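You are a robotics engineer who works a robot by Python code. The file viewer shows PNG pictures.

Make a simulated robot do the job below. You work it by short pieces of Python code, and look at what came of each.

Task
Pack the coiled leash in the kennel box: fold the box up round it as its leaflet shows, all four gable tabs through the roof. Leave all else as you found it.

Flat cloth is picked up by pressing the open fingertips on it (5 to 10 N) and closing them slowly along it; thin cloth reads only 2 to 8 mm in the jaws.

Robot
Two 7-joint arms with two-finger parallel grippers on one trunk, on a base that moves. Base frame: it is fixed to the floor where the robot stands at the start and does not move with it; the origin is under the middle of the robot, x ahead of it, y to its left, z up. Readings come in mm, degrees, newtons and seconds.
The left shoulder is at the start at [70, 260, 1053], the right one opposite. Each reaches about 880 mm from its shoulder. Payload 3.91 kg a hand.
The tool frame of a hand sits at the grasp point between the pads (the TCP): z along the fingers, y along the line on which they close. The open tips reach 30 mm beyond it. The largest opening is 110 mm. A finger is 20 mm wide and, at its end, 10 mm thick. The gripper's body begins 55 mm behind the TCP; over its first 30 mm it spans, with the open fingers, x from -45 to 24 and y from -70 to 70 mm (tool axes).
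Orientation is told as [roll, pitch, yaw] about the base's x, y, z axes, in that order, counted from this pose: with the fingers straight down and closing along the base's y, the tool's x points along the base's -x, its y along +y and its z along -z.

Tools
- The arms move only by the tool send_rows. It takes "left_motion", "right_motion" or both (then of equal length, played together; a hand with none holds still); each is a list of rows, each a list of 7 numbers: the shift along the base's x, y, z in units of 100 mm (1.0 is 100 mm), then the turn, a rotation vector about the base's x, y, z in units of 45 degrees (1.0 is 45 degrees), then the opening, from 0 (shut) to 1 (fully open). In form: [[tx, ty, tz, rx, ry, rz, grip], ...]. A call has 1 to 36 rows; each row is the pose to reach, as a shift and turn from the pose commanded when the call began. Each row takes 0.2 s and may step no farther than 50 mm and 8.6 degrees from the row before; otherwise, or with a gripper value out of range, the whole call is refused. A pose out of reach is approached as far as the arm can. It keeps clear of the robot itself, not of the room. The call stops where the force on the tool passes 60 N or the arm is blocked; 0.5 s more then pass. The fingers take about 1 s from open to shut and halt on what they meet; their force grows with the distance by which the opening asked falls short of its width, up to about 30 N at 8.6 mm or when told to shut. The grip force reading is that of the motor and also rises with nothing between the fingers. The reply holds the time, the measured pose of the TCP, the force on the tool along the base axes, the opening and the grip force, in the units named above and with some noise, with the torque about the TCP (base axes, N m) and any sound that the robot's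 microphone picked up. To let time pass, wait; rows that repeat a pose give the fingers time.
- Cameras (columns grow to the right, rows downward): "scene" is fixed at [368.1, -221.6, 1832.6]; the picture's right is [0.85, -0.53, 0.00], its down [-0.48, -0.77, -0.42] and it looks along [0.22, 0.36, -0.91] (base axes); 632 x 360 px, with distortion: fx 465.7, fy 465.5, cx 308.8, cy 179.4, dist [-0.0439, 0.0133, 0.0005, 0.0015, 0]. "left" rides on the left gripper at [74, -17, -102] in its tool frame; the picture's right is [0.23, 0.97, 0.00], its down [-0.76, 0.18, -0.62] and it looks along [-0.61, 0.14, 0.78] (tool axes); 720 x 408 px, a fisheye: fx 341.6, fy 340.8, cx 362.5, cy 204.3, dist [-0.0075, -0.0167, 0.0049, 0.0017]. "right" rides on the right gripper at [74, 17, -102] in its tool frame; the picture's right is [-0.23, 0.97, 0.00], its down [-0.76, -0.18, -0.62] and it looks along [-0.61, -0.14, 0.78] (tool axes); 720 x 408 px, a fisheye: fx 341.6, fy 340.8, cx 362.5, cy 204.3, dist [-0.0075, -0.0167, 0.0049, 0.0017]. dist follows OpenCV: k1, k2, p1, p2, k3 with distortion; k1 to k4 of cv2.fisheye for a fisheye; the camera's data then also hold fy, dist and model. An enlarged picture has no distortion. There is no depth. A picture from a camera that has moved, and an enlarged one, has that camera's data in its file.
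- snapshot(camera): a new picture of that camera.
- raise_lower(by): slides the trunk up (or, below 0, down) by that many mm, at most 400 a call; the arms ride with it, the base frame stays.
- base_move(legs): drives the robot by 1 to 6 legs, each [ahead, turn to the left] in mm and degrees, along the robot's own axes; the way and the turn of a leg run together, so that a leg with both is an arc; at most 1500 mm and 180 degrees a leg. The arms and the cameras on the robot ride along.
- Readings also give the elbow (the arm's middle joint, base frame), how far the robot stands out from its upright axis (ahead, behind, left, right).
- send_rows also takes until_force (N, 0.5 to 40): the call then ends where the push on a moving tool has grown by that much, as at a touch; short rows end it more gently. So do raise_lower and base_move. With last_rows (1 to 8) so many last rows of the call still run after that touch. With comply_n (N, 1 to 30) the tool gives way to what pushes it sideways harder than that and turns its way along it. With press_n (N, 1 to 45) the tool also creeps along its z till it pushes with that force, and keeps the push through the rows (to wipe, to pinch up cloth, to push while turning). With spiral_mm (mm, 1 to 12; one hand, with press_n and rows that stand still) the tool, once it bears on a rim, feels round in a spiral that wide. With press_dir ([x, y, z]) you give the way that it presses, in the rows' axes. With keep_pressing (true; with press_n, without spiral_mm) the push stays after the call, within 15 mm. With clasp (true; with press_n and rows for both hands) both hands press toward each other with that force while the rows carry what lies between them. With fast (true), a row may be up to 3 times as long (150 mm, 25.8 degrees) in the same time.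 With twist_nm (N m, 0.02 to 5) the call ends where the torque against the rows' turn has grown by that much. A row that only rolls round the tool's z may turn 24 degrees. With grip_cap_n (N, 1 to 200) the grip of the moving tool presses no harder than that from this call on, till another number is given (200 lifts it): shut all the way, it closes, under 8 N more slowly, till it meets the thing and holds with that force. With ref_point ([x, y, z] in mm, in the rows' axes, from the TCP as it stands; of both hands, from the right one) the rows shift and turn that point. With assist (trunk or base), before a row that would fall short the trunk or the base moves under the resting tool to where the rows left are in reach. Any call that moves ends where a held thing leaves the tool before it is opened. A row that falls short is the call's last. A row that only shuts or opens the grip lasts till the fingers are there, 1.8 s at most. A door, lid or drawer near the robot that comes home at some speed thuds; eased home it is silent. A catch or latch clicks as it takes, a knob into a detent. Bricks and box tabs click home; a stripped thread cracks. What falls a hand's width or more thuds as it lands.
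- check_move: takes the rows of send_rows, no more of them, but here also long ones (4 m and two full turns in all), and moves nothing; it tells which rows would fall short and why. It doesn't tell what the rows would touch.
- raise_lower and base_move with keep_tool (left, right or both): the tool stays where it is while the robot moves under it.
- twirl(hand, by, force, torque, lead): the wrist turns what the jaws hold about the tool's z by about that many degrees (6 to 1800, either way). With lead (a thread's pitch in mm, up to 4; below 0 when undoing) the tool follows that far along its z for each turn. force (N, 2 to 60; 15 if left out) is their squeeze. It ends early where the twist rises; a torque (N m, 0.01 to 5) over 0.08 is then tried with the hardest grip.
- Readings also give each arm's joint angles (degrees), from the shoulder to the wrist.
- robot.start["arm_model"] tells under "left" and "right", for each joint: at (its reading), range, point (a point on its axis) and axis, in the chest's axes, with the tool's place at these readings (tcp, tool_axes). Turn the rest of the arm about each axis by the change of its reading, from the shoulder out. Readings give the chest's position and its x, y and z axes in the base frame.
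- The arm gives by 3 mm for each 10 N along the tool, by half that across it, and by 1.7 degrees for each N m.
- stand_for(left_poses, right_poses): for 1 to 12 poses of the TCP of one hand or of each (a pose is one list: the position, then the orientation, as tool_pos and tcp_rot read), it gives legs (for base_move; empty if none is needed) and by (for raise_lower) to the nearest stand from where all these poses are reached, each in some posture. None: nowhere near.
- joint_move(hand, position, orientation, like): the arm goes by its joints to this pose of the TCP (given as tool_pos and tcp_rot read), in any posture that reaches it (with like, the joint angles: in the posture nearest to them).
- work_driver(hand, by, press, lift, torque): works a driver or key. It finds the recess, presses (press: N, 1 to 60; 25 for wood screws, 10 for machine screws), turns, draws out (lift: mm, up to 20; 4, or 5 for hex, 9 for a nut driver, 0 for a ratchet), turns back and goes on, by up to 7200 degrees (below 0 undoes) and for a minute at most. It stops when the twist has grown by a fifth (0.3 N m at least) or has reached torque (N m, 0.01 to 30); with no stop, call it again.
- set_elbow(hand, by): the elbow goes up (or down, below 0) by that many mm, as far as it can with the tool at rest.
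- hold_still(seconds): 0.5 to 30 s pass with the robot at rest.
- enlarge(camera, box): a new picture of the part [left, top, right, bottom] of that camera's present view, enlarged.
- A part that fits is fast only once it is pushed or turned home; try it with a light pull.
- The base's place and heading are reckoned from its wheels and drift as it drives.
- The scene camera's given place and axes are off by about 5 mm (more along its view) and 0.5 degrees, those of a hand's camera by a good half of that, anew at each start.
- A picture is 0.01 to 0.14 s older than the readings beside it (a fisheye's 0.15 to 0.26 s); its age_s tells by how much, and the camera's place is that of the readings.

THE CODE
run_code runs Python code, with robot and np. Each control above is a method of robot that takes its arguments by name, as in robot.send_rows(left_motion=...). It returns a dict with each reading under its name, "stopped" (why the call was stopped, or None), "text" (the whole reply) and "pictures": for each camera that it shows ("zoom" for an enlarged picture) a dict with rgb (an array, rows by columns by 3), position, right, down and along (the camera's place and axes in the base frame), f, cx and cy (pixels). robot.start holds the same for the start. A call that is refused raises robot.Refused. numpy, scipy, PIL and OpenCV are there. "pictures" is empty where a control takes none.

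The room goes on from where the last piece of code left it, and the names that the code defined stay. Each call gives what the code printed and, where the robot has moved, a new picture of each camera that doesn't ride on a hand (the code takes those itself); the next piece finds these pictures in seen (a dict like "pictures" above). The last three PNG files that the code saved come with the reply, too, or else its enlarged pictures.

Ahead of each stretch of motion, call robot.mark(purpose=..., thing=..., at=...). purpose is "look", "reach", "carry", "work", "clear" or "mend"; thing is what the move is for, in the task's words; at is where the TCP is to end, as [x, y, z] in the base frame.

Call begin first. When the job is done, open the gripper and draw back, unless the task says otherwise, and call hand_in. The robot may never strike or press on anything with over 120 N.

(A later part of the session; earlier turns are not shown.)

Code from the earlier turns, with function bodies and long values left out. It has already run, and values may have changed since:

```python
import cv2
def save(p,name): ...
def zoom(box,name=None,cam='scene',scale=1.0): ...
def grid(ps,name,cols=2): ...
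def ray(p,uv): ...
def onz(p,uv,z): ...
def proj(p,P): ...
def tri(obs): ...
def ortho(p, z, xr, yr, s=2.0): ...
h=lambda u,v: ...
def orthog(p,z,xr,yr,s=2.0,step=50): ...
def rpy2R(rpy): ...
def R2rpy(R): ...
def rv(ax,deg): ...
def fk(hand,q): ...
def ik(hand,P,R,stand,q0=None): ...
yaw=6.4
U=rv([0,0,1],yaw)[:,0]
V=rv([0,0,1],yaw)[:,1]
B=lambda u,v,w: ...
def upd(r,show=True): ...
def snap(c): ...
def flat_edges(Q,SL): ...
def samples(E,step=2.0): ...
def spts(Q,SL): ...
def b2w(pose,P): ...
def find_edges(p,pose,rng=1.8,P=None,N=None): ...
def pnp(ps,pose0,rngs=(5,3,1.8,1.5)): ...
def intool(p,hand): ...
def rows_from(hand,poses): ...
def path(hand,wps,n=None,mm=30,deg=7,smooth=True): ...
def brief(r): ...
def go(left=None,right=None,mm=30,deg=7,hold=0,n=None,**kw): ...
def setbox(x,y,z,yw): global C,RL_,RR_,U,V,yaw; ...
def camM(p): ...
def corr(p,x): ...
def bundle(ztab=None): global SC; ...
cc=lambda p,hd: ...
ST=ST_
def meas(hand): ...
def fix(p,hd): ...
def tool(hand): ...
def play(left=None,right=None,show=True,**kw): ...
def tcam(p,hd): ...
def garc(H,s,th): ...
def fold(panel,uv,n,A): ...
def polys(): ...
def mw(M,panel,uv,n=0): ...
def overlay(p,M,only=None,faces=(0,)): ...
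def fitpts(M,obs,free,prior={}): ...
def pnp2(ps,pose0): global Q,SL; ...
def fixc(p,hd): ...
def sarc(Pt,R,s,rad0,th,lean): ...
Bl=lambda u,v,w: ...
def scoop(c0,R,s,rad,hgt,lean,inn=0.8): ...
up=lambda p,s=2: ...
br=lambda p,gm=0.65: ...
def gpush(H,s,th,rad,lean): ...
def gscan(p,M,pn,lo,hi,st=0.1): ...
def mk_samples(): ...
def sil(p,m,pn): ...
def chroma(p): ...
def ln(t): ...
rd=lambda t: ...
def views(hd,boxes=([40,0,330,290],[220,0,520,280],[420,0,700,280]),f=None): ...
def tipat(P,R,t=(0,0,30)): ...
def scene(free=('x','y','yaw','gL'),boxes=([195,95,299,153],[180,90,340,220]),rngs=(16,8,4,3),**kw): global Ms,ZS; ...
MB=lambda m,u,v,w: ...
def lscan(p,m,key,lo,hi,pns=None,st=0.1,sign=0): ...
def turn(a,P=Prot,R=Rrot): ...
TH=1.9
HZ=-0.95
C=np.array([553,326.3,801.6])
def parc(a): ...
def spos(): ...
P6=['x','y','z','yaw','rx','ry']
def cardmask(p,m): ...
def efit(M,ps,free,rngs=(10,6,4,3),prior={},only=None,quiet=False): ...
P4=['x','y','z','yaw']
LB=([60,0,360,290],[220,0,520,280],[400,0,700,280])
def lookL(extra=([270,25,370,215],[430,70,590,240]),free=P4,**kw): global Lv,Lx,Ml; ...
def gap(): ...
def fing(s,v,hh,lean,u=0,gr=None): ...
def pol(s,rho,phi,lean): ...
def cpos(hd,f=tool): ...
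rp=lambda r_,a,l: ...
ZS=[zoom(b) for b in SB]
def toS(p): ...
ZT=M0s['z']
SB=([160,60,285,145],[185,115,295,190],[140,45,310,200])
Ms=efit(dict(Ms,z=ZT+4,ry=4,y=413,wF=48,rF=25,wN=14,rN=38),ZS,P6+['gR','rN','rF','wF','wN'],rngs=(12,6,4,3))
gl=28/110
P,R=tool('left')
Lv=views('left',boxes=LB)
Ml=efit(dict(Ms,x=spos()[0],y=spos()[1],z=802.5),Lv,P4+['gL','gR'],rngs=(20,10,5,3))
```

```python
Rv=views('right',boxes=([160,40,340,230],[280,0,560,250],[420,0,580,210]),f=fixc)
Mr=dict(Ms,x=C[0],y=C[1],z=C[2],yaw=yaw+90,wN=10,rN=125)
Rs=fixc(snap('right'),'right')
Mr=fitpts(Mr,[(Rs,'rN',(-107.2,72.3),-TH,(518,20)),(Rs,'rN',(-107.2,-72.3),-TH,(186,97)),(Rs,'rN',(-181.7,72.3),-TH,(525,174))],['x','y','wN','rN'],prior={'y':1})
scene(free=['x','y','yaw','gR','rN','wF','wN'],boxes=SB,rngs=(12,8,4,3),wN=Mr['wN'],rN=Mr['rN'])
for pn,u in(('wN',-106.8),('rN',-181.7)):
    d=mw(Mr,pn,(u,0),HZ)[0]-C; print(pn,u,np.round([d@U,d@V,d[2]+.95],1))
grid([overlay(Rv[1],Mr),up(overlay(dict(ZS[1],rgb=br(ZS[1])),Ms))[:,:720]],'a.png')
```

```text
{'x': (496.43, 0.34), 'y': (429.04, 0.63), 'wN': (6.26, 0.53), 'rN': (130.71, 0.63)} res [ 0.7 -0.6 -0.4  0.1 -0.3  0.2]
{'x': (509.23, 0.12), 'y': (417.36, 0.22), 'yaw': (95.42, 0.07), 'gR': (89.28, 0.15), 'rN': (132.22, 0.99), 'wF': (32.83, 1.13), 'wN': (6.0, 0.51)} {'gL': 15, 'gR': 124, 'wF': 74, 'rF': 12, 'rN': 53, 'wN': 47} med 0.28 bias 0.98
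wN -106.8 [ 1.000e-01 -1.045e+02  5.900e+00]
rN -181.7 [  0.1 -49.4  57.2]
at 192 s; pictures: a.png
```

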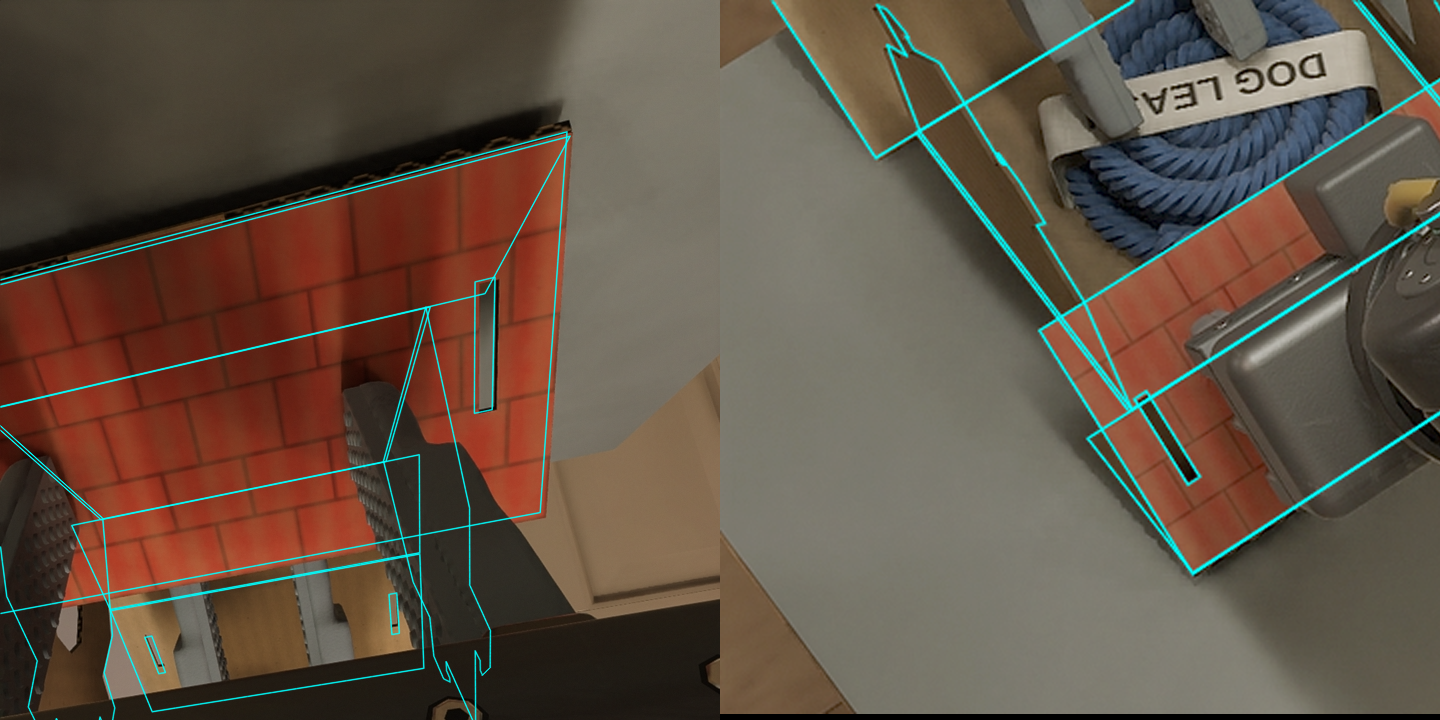

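```python
robot.mark(purpose='mend',thing='kennel box: right wall',at=list(fing(-1,108,2,5)[0]))
P,R=tool('left'); r=play(left=[(P,R,gl)]*3,press_n=18,press_dir=[0,0,-1],keep_pressing=True,show=False)
r=play(right=[fing(-1,*x) for x in [(72,48,40),(84,52,37),(98,52,32),(112,48,26),(124,40,20),(126,28,15),(122,16,10),(117,8,6),(115,5,5),(115,5,5)]])
SB=([160,60,285,145],[180,110,284,180],[140,45,310,200])
scene(free=['x','y','yaw','gR','rN','wF','wN'],boxes=SB,rngs=(24,16,8,4,3),wN=5,rN=72)
grid([br(zoom([170,80,600,290],cam='right')),up(overlay(dict(ZS[1],rgb=br(ZS[1])),Ms))[:,:720]],'a.png')
```

```text
t 195.3 stopped: None
  left [496.0, 444.5, 863.2] [0.0, -25.2, -84.8] F [-0.4, 2.2, 16.4] T [-0.04, 0.08, 0.04] w 28.3 gf 0.1
  right [509.3, 299.5, 835.1] [0.0, -5.1, 95.1] F [-0.9, 0.2, -0.4] T [-0.02, -0.02, -0.02] w 60.7 gf 0.0
  > left_still pressing with: 18
  > right joints allow a turn about the tool's z of: [60.0, -290.0]
  > stops so far: 1, the hardest at 76 N
{'x': (509.26, 0.2), 'y': (416.37, 0.33), 'yaw': (95.45, 0.07), 'gR': (89.28, 10.0), 'rN': (172.3, 15.79), 'wF': (32.88, 1.39), 'wN': (5.31, 0.87)} {'gL': 7, 'wF': 64, 'rF': 14, 'wN': 59, 'rN': 13} med 0.27 bias 0.81
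at 195 s; pictures: scene, a.png
```

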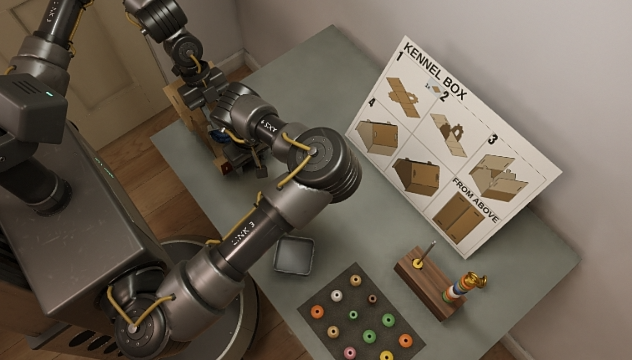

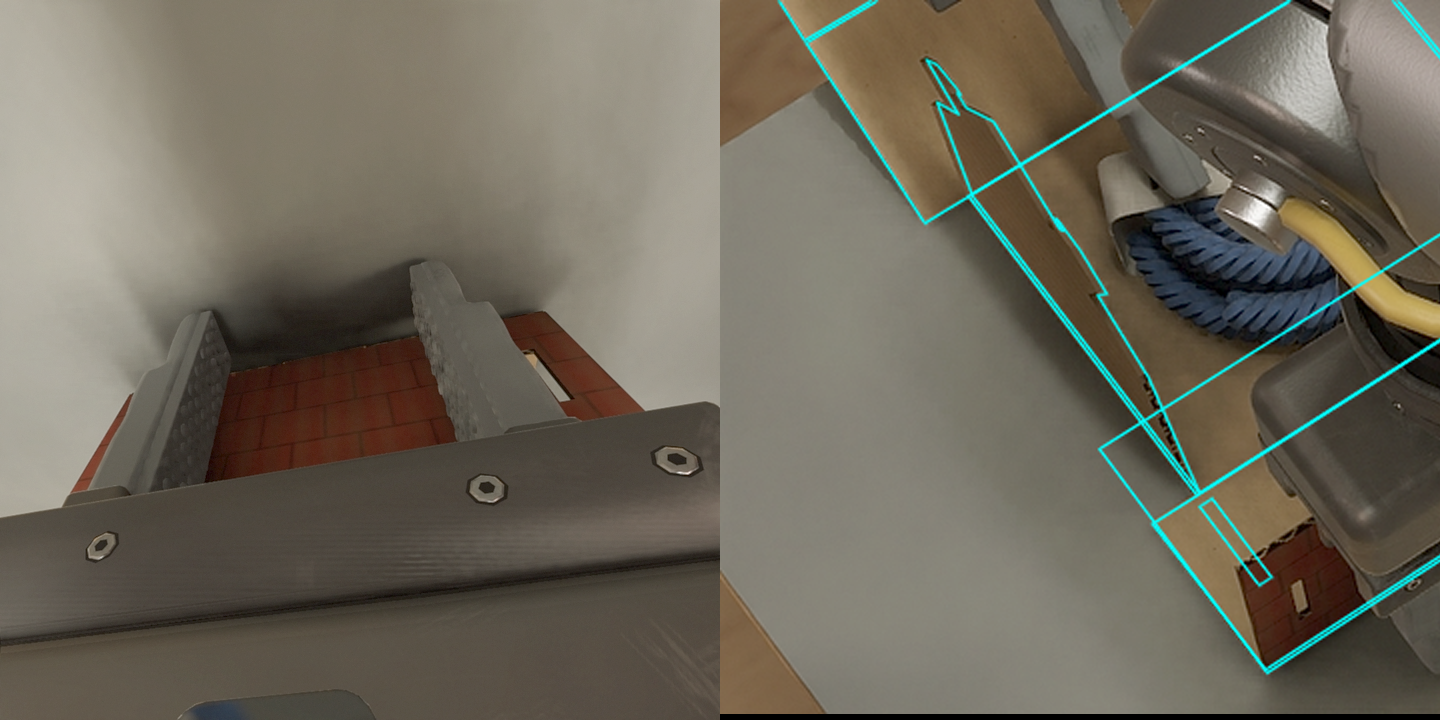

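```python
r=play(right=[fing(-1,*x) for x in [(113,2,5),(110,1.6,5),(108,1.6,5),(106,1.6,5),(104,1.6,5),(102,1.6,5),(100,1.6,5)]],until_force=4)
c=cpos('right'); print(c)
if r['stopped'] and -109.5<c[1]<-102:
    v0=-c[1]
    robot.mark(purpose='work',thing='kennel box: right wall',at=list(pol(-1,46,66,35)[0]))
    ps=[fing(-1,v0-dv,hh,l) for dv,hh,l in [(0.8,1.6,5),(1.8,4.5,13),(3.2,7.5,21),(5,10.5,28),(6.5,13,33),(6.5,13,33)]]
    r=play(right=ps,press_n=5,press_dir=list(V)); print(cpos('right'))
scene(free=['x','y','yaw','rN','wN'],boxes=SB,rngs=(12,8,4,3),wN=20,rN=68,prior=0) if False else None
ZS=[zoom(b) for b in SB]
grid([br(zoom([170,80,600,290],cam='right')),up(overlay(dict(ZS[1],rgb=br(ZS[1])),dict(Ms,wN=20,rN=68)))[:,:720]],'a.png')
```

```text
t 196.9 stopped: stopped in row 6 (right hand): the force on the tool changed by as much as was asked; the commanded pose now lies on the row's line, as far along as the tool got
  left [496.0, 444.4, 863.2] [0.0, -25.2, -84.8] F [-0.5, 2.6, 16.2] T [-0.04, 0.05, 0.0] w 28.3 gf 0.0
  right [508.8, 307.1, 831.3] [0.0, -5.1, 95.1] F [-1.4, -0.3, 0.5] T [-0.01, -0.03, -0.01] w 60.7 gf 0.0
  > left_still pressing with: 18
  > right joints allow a turn about the tool's z of: [60.0, -290.0]
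  > stops so far: 1, the hardest at 76 N
  > stopped in row 6 (right hand): the force on the tool changed by as much as was asked; the commanded pose now lies on the row's line, as far along as the tool got
[   1.4 -107.4    1.5]
t 198.4 stopped: None
  left [495.5, 444.5, 862.6] [0.1, -24.9, -84.8] F [0.4, 4.0, 17.0] T [0.05, 0.07, -0.02] w 28.3 gf 0.0
  right [508.1, 301.2, 832.9] [-0.4, -32.5, 95.2] F [0.9, -6.2, 1.2] T [-0.04, -0.03, -0.07] w 60.7 gf 0.1
  > left_still pressing with: 18
  > right joints allow a turn about the tool's z of: [70.0, -270.0]
  > stops so far: 1, the hardest at 76 N
[   0.3 -101.3   12.1]
at 199 s; pictures: scene, a.png
```

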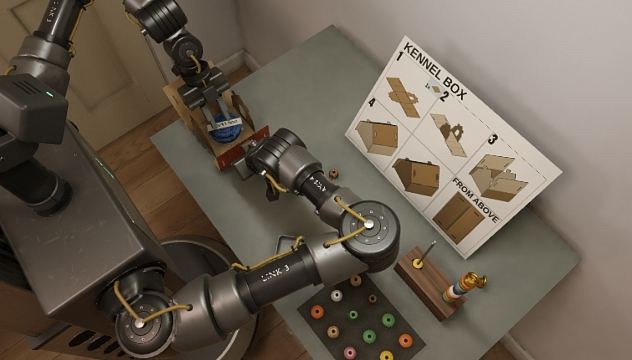

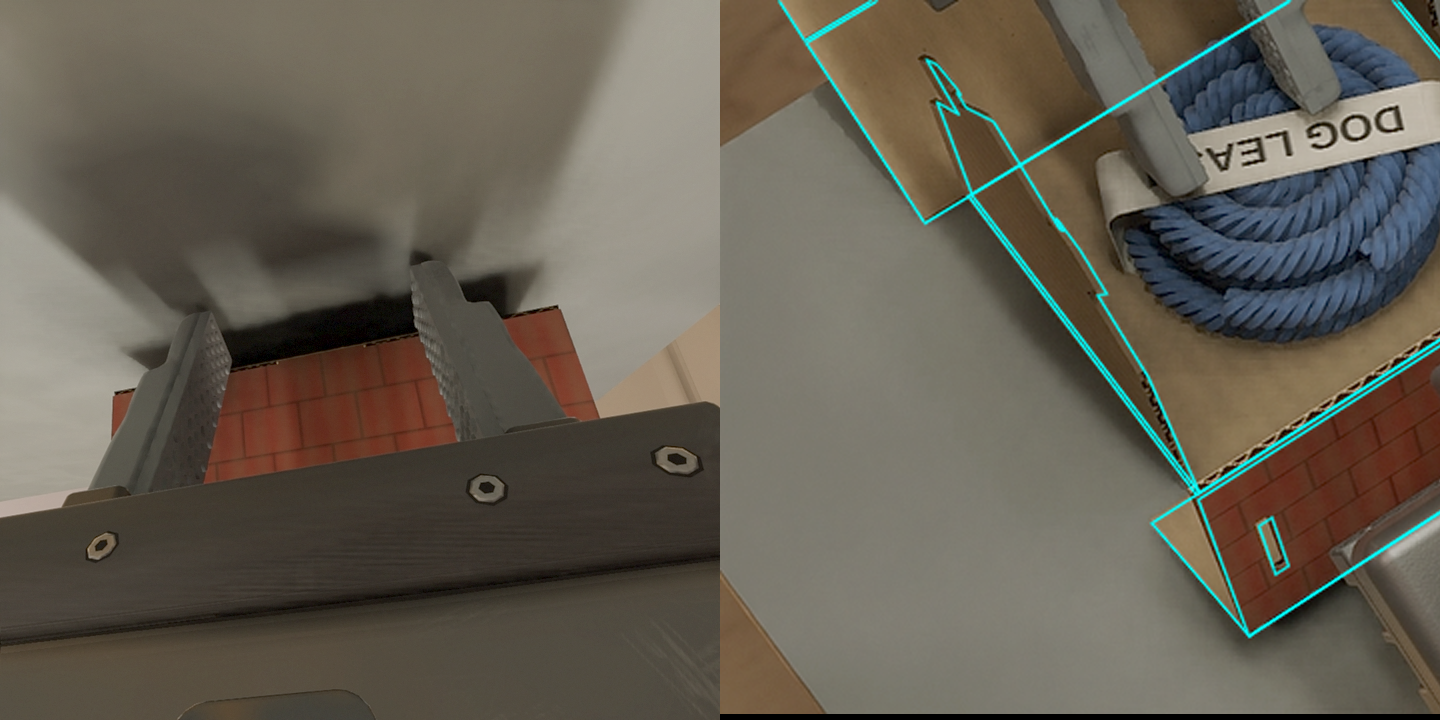

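```python
ps=[fing(-1,54+52.8*np.cos(np.radians(a))-3.8,52.8*np.sin(np.radians(a))-6,33) for a in(24,31,39,47,55)]+[pol(-1,45,60,34),pol(-1,45,63,35)]
r=play(right=ps,until_force=12)
scene(free=['x','y','yaw','gR','wF','wN','rN'],boxes=SB,rngs=(12,8,4,3),wN=64,rN=70)
grid([br(snap('right')),br(snap('left')),br(ZS[0]),overlay(dict(ZS[1],rgb=br(ZS[1])),Ms)],'a.png')
```

```text
t 200.8 stopped: None
  left [495.4, 444.5, 862.6] [0.2, -25.1, -84.8] F [0.0, 3.2, 17.5] T [0.04, 0.09, 0.02] w 28.3 gf 0.1
  right [505.5, 331.0, 859.2] [0.5, -35.2, 95.0] F [0.6, -2.3, -0.7] T [-0.03, 0.01, -0.05] w 60.7 gf 0.1
  > left_still pressing with: 18
  > right joints allow a turn about the tool's z of: [70.0, -280.0]
  > stops so far: 1, the hardest at 76 N
{'x': (509.14, 0.1), 'y': (417.21, 0.2), 'yaw': (95.41, 0.09), 'gR': (88.72, 0.17), 'wF': (32.6, 1.12), 'wN': (68.65, 0.45), 'rN': (67.12, 1.27)} {'gR': 97, 'wF': 74, 'rF': 11, 'wN': 21, 'rN': 113, 'gL': 4} med 0.27 bias 0.94
at 201 s; pictures: scene, a.png
```

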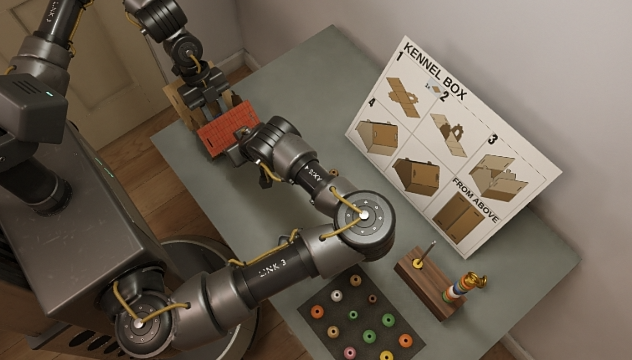

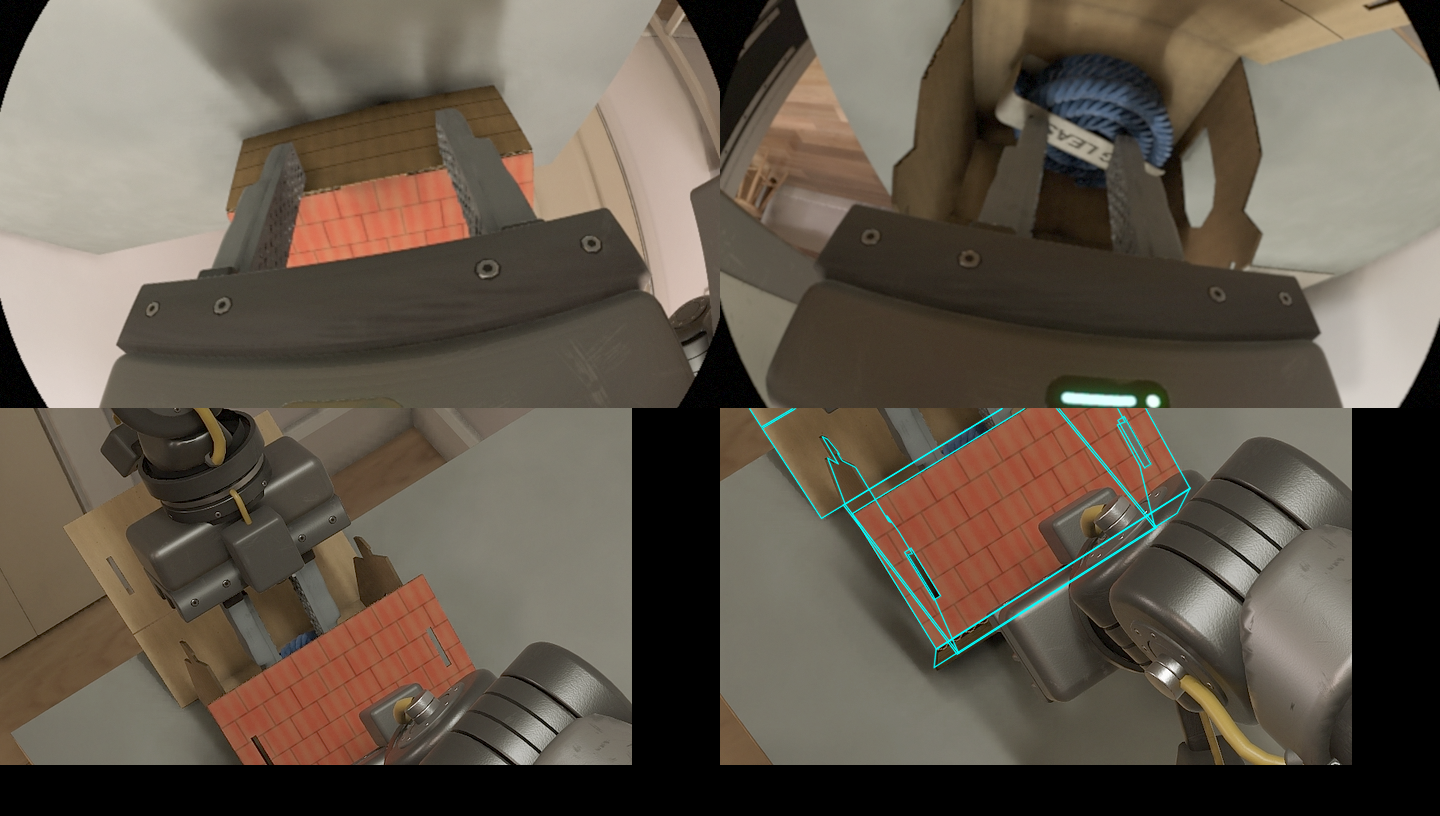

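```python
robot.mark(purpose='work',thing='kennel box: right wall and roof half',at=list(pol(-1,44,91,35)[0]))
r=play(right=[pol(-1,44,a,35) for a in(66,71,76,81,85,87,87)],until_force=4)
Za=zoom([180,105,250,160]); Zb=zoom([215,85,285,135])
grid([br(snap('right')),br(snap('left'))],'a.png'); grid([up(br(Za)),up(br(Zb))],'b.png',1)
```

```text
t 202.3 stopped: None
  left [495.4, 444.5, 862.6] [0.2, -25.1, -84.8] F [0.7, 2.7, 17.3] T [0.03, 0.09, -0.01] w 28.3 gf 0.1
  right [503.5, 348.2, 863.8] [0.5, -35.2, 95.0] F [-0.4, -1.1, 0.6] T [-0.01, 0.0, -0.04] w 60.7 gf 0.1
  > left_still pressing with: 18
  > right joints allow a turn about the tool's z of: [70.0, -280.0]
  > stops so far: 1, the hardest at 76 N
at 202 s; pictures: scene, a.png, b.png
```

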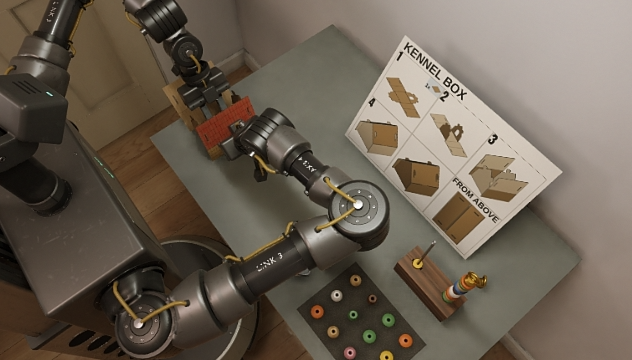

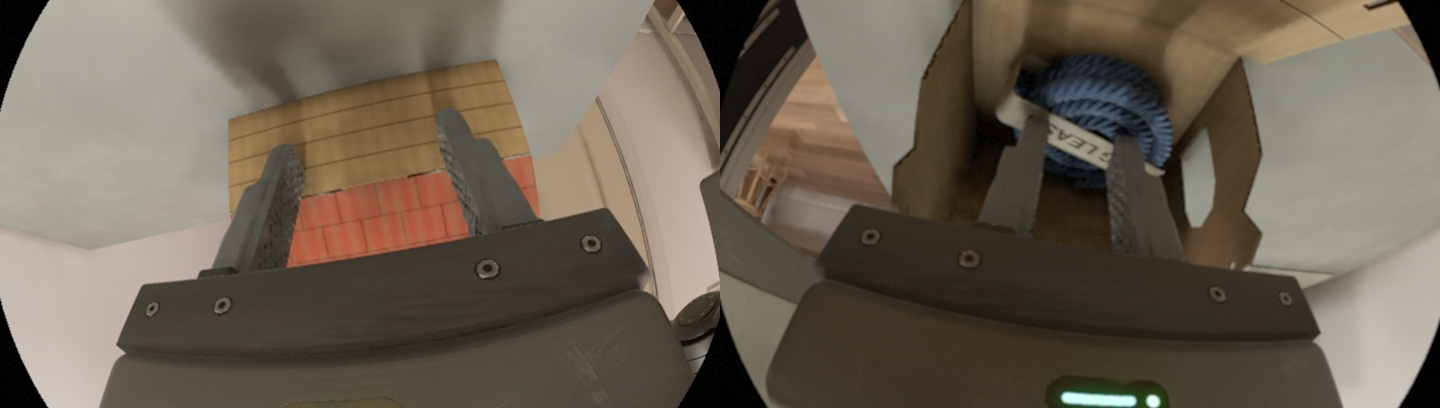

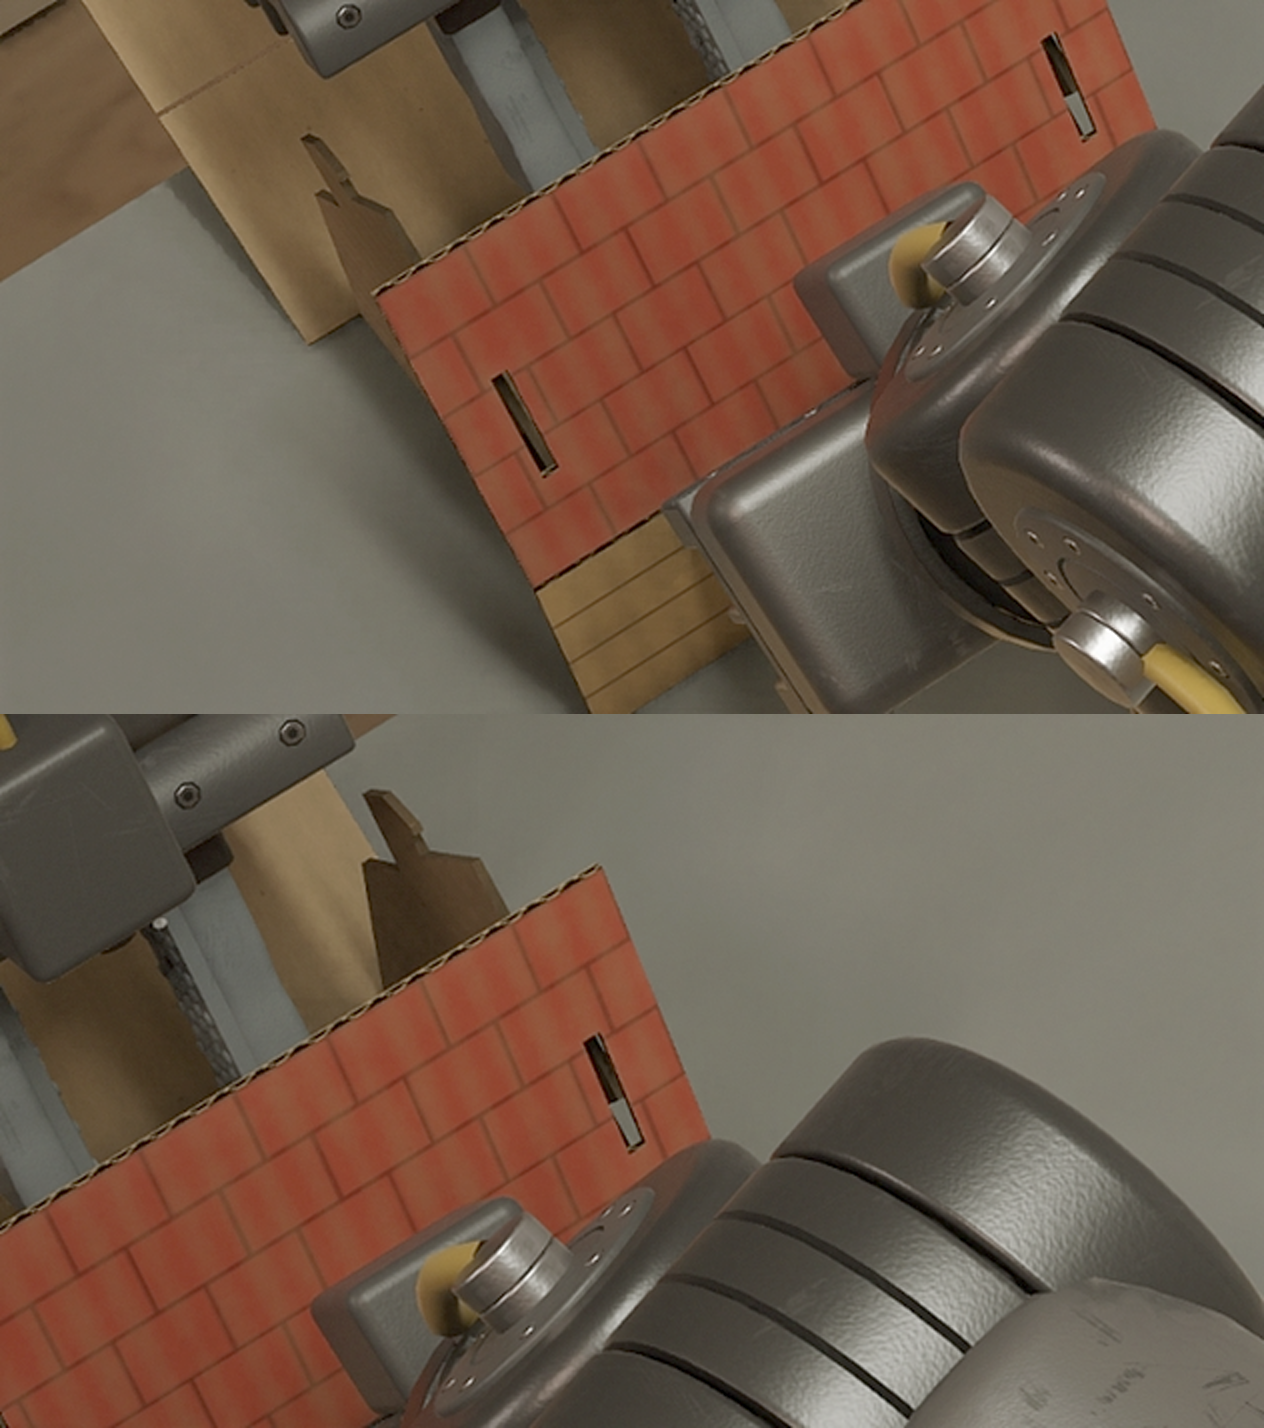

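```python
def avgzoom(box,cam='scene',n=4):
    ps=[zoom(box,cam=cam) for _ in range(n)]; return dict(ps[0],rgb=np.mean([p['rgb'] for p in ps],0).astype('uint8'))
Za=avgzoom([180,105,250,160]); Zb=avgzoom([200,85,290,145]); Zc=avgzoom([165,100,269,170])
Ms=efit(dict(Ms,wN=91,rN=30,gR=89.2,gL=90.1),[Za,Zb,Zc],['x','y','yaw','gR','wN','rN','wF'],rngs=(20,10,5,3))
print('gL',lscan(Za,Ms,'gL',87,94),lscan(Zc,Ms,'gL',87,94),'gR',lscan(Zb,Ms,'gR',86,93))
def crop(p,P,half=40,s=8,m=None,only=None):
    uv=proj(p,P)[0].round().astype(int); x0,y0=uv-half; x0=int(np.clip(x0,0,p['rgb'].shape[1]-2*half)); y0=int(np.clip(y0,0,p['rgb'].shape[0]-2*half))
    q=dict(p,rgb=cv2.resize(br(p)[y0:y0+2*half,x0:x0+2*half],None,fx=s,fy=s,interpolation=cv2.INTER_CUBIC),f=p['f']*s,cx=(p['cx']-x0+.5)*s-.5,cy=(p['cy']-y0+.5)*s-.5)
    return q['rgb'] if m is None else overlay(q,m,only=only,faces=(0,-TH))
ims=[]
for p,pn,sv in((Za,'gL',1),(Zb,'gR',-1)):
    for su in(-1,1):
        P=mw(Ms,pn,(su*30,sv*140)); ims+=[crop(p,P,45,4),crop(p,P,45,4,Ms,[pn,'rN'])]
grid(ims,'a.png',4)
```

```text
{'x': (508.78, 0.1), 'y': (417.77, 0.21), 'yaw': (95.25, 0.13), 'gR': (88.5, 0.12), 'wN': (90.66, 1.02), 'rN': (20.92, 2.08), 'wF': (35.78, 2.45)} {'gR': 52, 'wF': 36, 'wN': 23, 'rN': 62} med 0.27 bias 0.73
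gL 90.4999999999998 90.5999999999998 gR 88.39999999999986
at 202 s; pictures: a.png
```

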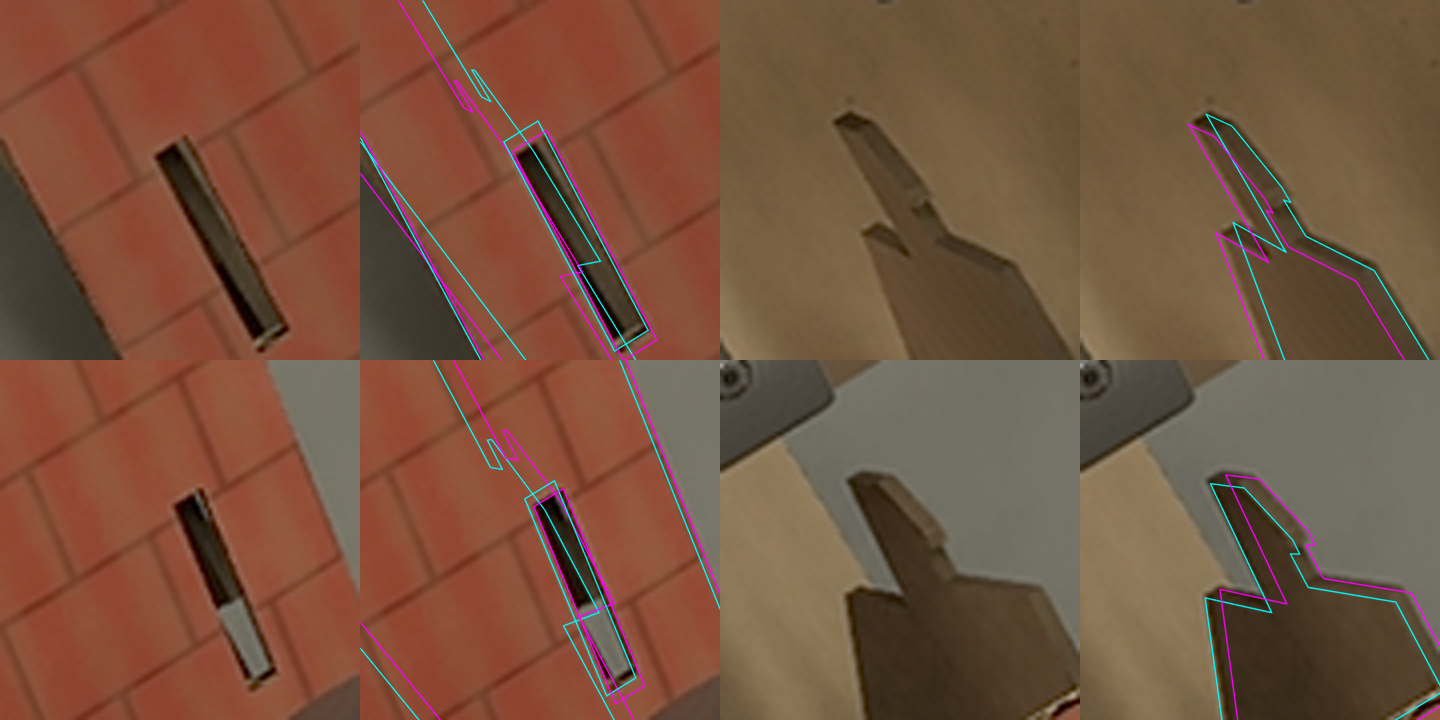

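```python
Lv0=Lv; Lv=views('left',boxes=([150,0,300,240],[430,30,580,280],[250,0,560,200]))
Ml=efit(dict(Ml,wN=90.5,rN=30,rF=8),Lv,P4+['gL','gR','wF'],rngs=(16,8,4,3),only=['gL','gR','wF'])
efit(Ml,Lv,P6+['gL','gR','wF'],rngs=(8,4,3),only=['gL','gR','wF'])
efit(dict(Ml,wN=13,rN=44),Lv0,P6+['gL','gR','wF'],rngs=(8,4,3),only=['gL','gR','wF'])
Rs=fixc(snap('right'),'right')
Mr=fitpts(dict(Mr,wN=90,rN=30),[(Rs,'wN',(-53.8,72.3),-TH,(496,60)),(Rs,'wN',(-53.8,-72.3),-TH,(228,120)),(Rs,'wN',(-106.8,72.3),-TH,(530,154)),(Rs,'wN',(-106.8,-72.3),-TH,(230,214))],['x','y','z','yaw','wN'],prior={'z':0.5})
Mt=fitpts(Ms,[(Za,'rN',(-181.7,72.3),-TH,h(377,297)),(Zc,'rN',(-181.7,72.3),-TH,proj(Zc,onz(Za,[h(377,297)],900))[0]),(Za,'rN',(-107.2,72.3),-TH,h(535,587))],['wN','rN'])
grid([overlay(dict(p,rgb=br(p)),Ml,only=['gL','gR','wF'],faces=(0,-TH)) for p in Lv[:2]],'a.png')
```

```text
{'x': (497.31, 7.83), 'y': (428.42, 7.17), 'z': (803.01, 9.98), 'yaw': (94.92, 9.97), 'gL': (90.52, 10.0), 'gR': (89.34, 9.44), 'wF': (34.68, 10.0)} {'gR': 1} med 0.0 bias -0.0
{'x': (497.1, 0.11), 'y': (428.98, 0.21), 'z': (801.62, 0.62), 'yaw': (95.22, 0.29), 'rx': (-0.07, 0.19), 'ry': (-0.68, 0.48), 'gL': (90.3, 0.27), 'gR': (88.46, 0.42), 'wF': (33.93, 4.78)} {'gL': 33, 'gR': 83, 'wF': 4} med 0.13 bias -2.52
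{'x': (497.62, 0.07), 'y': (428.71, 0.11), 'z': (802.84, 0.25), 'yaw': (94.97, 0.08), 'rx': (-0.01, 0.12), 'ry': (-0.16, 0.18), 'gL': (90.47, 0.14), 'gR': (89.05, 0.18), 'wF': (34.44, 0.29)} {'gL': 80, 'wF': 50, 'gR': 88} med 0.21 bias -1.54
{'x': (497.53, 0.37), 'y': (422.46, 0.7), 'z': (801.28, 0.33), 'yaw': (95.94, 0.45), 'wN': (92.92, 1.09)} res [ 0.2 -0.6  0.4  0.4  0.2  1.1 -0.6 -0.1]
{'wN': (91.96, 0.61), 'rN': (17.87, 1.23)} res [-0.1  0.1 -0.2  0.1 -1.3  0.8]
at 202 s; pictures: a.png
```

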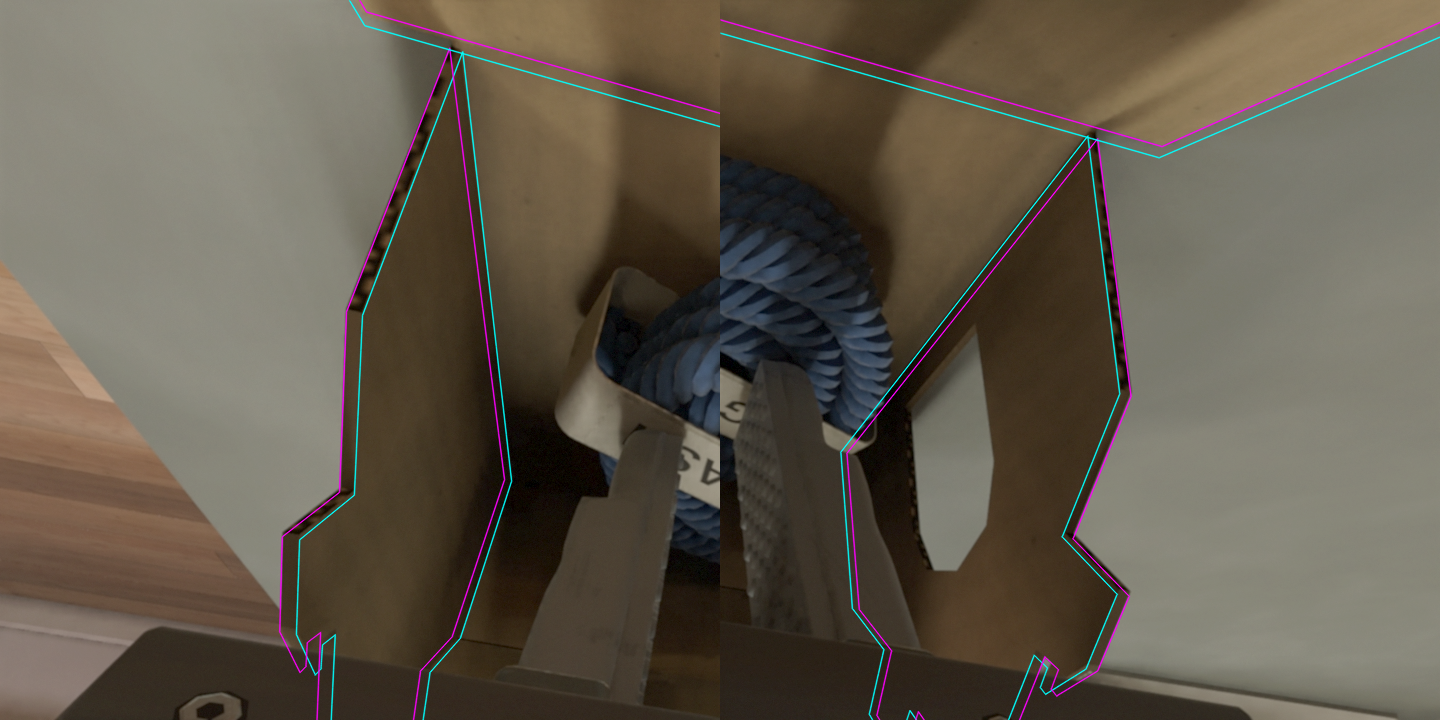

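```python
robot.mark(purpose='mend',thing='kennel box: door gable (set upright)',at=list(fing(-1,2,90,20,u=47)[0]))
gr=26/110
ps=[pol(-1,44,a,35) for a in(83,73,62,51)]+[fing(-1,102,42,33),fing(-1,112,70,29,u=12,gr=.45),fing(-1,105,108,25,u=28,gr=.35),fing(-1,75,140,21,u=44,gr=gr),fing(-1,35,142,20,u=55,gr=gr),fing(-1,12,122,20,u=57,gr=gr),fing(-1,2,102,20,u=57,gr=gr),fing(-1,-1,90,20,u=54,gr=gr),fing(-1,-1,90,20,u=52,gr=gr),fing(-1,-1,90,20,u=52,gr=gr),fing(-1,-1,90,20,u=52,gr=gr)]
r=play(right=ps)
def lookR(boxes=([330,20,640,260],[330,40,470,220]),free=P4,only=None,**kw):
    global Rv,Mr
    Rv=views('right',boxes=boxes,f=fixc); Mr=efit(dict(Mr,**kw),Rv,list(free),rngs=(20,10,5,4),only=only)
lookR(free=P4+['wN','rN','gR','gL'],x=C[0],y=C[1],z=C[2],yaw=95.2,wN=55,rN=55,gR=89,gL=90.3,wF=34.5,rF=8)
grid([overlay(dict(p,rgb=br(p)),Mr) for p in Rv]+[br(snap('right')),zoom(SB[2])],'a.png')
```

```text
t 205.4 stopped: None
  left [495.4, 444.6, 862.6] [0.2, -25.1, -84.8] F [0.9, 3.2, 17.1] T [0.03, 0.06, 0.0] w 28.3 gf 0.0
  right [550.1, 417.2, 914.2] [0.3, -20.5, 95.3] F [-0.8, -0.4, -0.5] T [0.0, 0.01, 0.03] w 26.4 gf 0.1
  > left_mean force: [1.24, 3.37, 17.71]
  > left_still pressing with: 18
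  > right_mean force: [-0.37, 0.31, -0.08]
  > right joints allow a turn about the tool's z of: [70.0, -290.0]
  > stops so far: 1, the hardest at 76 N
{'x': (498.83, 0.16), 'y': (424.43, 0.41), 'z': (801.85, 0.31), 'yaw': (95.21, 0.07), 'wN': (55.0, 10.0), 'rN': (55.0, 10.0), 'gR': (88.95, 0.1), 'gL': (89.56, 0.27)} {'gL': 15, 'gR': 44, 'wF': 3, 'rF': 46} med 0.26 bias -0.0
at 205 s; pictures: scene, a.png
```

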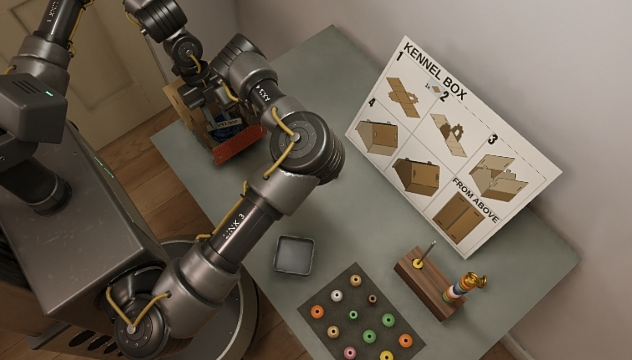

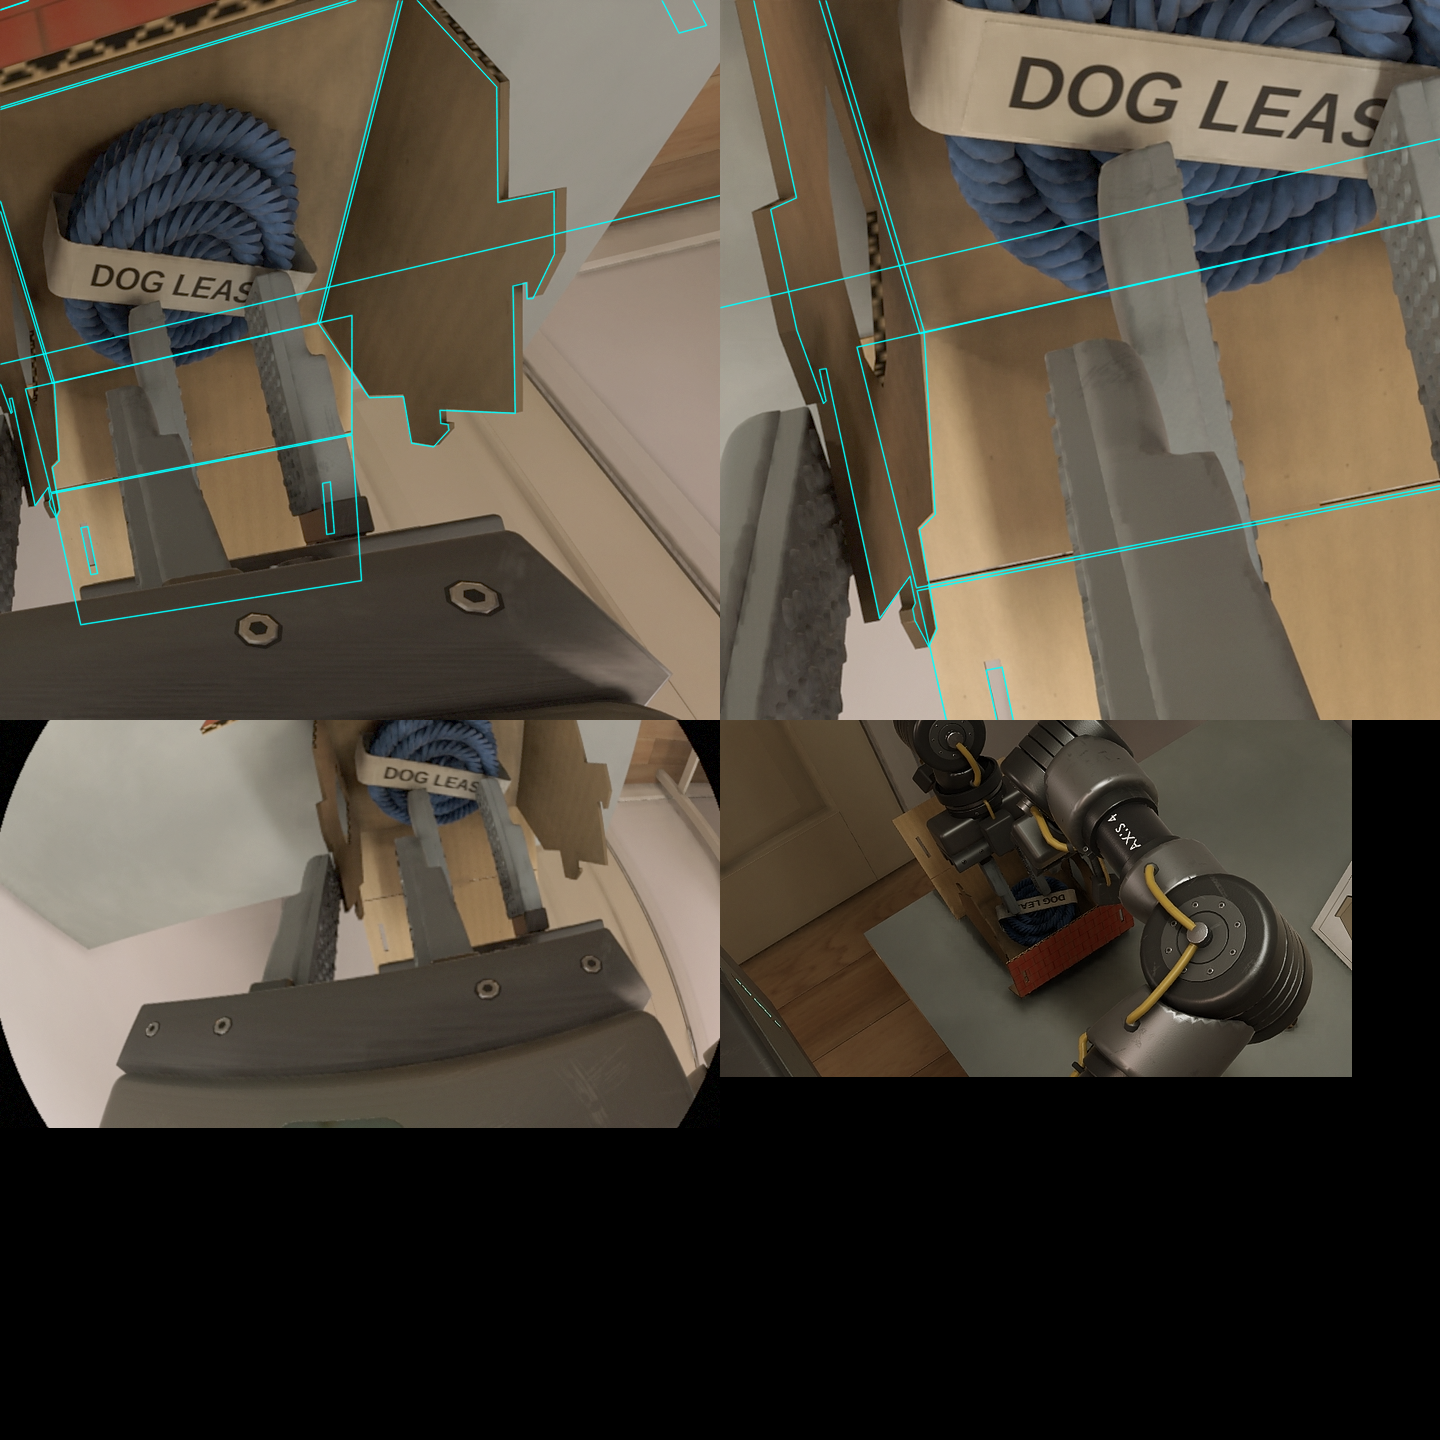

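```python
import inspect
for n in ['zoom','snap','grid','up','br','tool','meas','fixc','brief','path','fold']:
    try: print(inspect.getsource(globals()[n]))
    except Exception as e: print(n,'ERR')
a=snap('left'); b=snap('right'); c=zoom([140,45,310,200])
print(type(a))
grid([a['rgb'],b['rgb']],'a.png',2); grid([c['rgb']],'b.png',1)
```

```text
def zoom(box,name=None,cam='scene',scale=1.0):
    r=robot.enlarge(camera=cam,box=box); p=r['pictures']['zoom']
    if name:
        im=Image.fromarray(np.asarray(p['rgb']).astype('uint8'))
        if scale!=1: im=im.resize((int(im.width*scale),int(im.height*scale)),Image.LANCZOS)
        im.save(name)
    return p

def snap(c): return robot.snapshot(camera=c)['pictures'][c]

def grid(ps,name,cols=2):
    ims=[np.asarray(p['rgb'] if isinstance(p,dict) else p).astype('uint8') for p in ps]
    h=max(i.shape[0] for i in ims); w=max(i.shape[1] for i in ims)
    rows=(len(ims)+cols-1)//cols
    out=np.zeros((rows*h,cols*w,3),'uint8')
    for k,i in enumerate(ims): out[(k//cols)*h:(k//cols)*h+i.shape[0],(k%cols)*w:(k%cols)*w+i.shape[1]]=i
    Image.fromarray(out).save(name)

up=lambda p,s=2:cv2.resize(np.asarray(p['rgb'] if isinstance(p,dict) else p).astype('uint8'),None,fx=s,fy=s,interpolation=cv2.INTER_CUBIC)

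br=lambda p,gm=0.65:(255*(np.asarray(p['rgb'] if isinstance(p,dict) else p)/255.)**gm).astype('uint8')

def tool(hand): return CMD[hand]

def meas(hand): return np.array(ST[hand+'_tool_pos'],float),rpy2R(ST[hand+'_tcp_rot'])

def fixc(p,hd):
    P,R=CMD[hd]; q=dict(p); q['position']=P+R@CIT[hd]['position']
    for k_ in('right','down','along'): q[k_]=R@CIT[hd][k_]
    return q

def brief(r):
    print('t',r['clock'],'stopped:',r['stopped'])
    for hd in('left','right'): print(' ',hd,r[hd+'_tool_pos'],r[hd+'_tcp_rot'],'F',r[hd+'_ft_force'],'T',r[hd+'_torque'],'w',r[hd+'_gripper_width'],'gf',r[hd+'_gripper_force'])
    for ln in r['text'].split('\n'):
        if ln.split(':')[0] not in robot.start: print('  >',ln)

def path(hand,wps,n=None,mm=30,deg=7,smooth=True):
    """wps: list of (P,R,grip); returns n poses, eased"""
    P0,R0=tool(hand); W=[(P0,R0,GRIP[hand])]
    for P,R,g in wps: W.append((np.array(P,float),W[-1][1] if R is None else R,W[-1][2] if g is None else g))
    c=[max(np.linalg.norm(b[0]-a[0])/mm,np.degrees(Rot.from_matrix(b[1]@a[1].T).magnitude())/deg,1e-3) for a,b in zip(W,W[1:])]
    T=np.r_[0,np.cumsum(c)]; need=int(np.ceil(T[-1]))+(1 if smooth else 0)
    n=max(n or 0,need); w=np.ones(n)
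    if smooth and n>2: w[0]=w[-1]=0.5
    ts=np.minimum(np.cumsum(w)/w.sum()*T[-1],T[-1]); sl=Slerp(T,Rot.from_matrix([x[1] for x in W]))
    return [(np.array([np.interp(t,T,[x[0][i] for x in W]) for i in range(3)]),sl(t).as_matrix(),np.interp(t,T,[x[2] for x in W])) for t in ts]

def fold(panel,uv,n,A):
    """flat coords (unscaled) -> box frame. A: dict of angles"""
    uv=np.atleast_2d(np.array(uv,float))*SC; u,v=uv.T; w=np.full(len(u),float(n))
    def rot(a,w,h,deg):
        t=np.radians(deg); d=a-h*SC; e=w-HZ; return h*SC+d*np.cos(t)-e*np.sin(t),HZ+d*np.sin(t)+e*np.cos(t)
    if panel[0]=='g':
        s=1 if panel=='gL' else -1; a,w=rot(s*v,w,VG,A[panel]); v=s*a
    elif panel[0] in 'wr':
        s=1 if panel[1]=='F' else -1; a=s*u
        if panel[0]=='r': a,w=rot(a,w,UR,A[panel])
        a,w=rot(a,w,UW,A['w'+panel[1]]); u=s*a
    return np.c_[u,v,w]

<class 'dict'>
at 205 s; pictures: a.png, b.png
```

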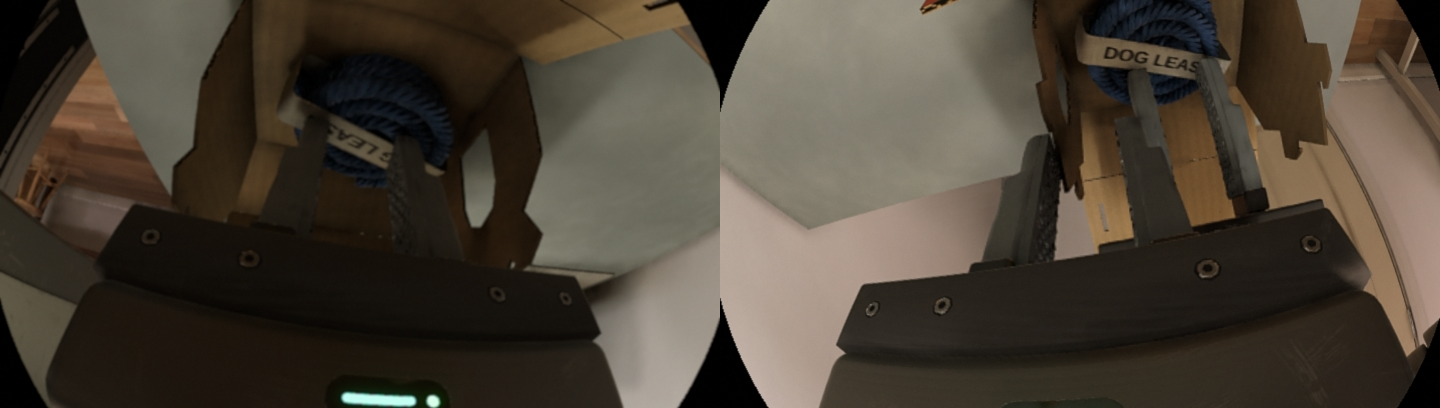

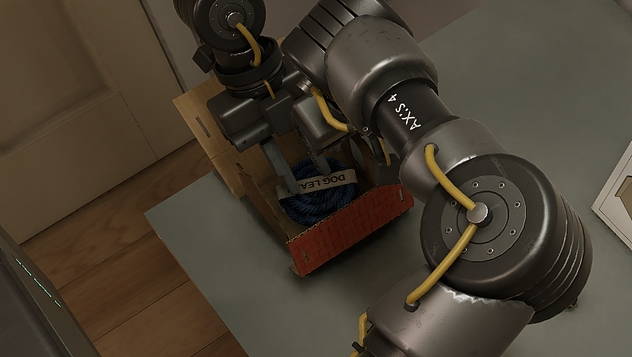

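```python
lookR()
z=zoom([290,90,410,210],cam='right')
grid([br(overlay(Rv[0],Mr,only=['gL','gR'])),br(overlay(Rv[1],Mr,only=['gL','gR'])),br(z),br(Rv[1])],'a.png',2)
print(lscan(Rv[1],Mr,'gR',86,93), lscan(Rv[0],Mr,'gL',86,93))
print(cpos('right'),cpos('right',meas), ST['right_ft_force'], ST['right_gripper_width'])
```

```text
{'x': (498.83, 0.03), 'y': (424.4, 0.09), 'z': (801.86, 0.09), 'yaw': (95.21, 0.03)} {'gL': 16, 'gR': 44, 'wF': 3, 'rF': 48} med 0.29 bias -0.03
88.89999999999984 89.3999999999998
[52.  1. 90.] [52.2  5.8 88.8] [-0.8, -0.4, -0.5] 26.4
at 205 s; pictures: a.png
```

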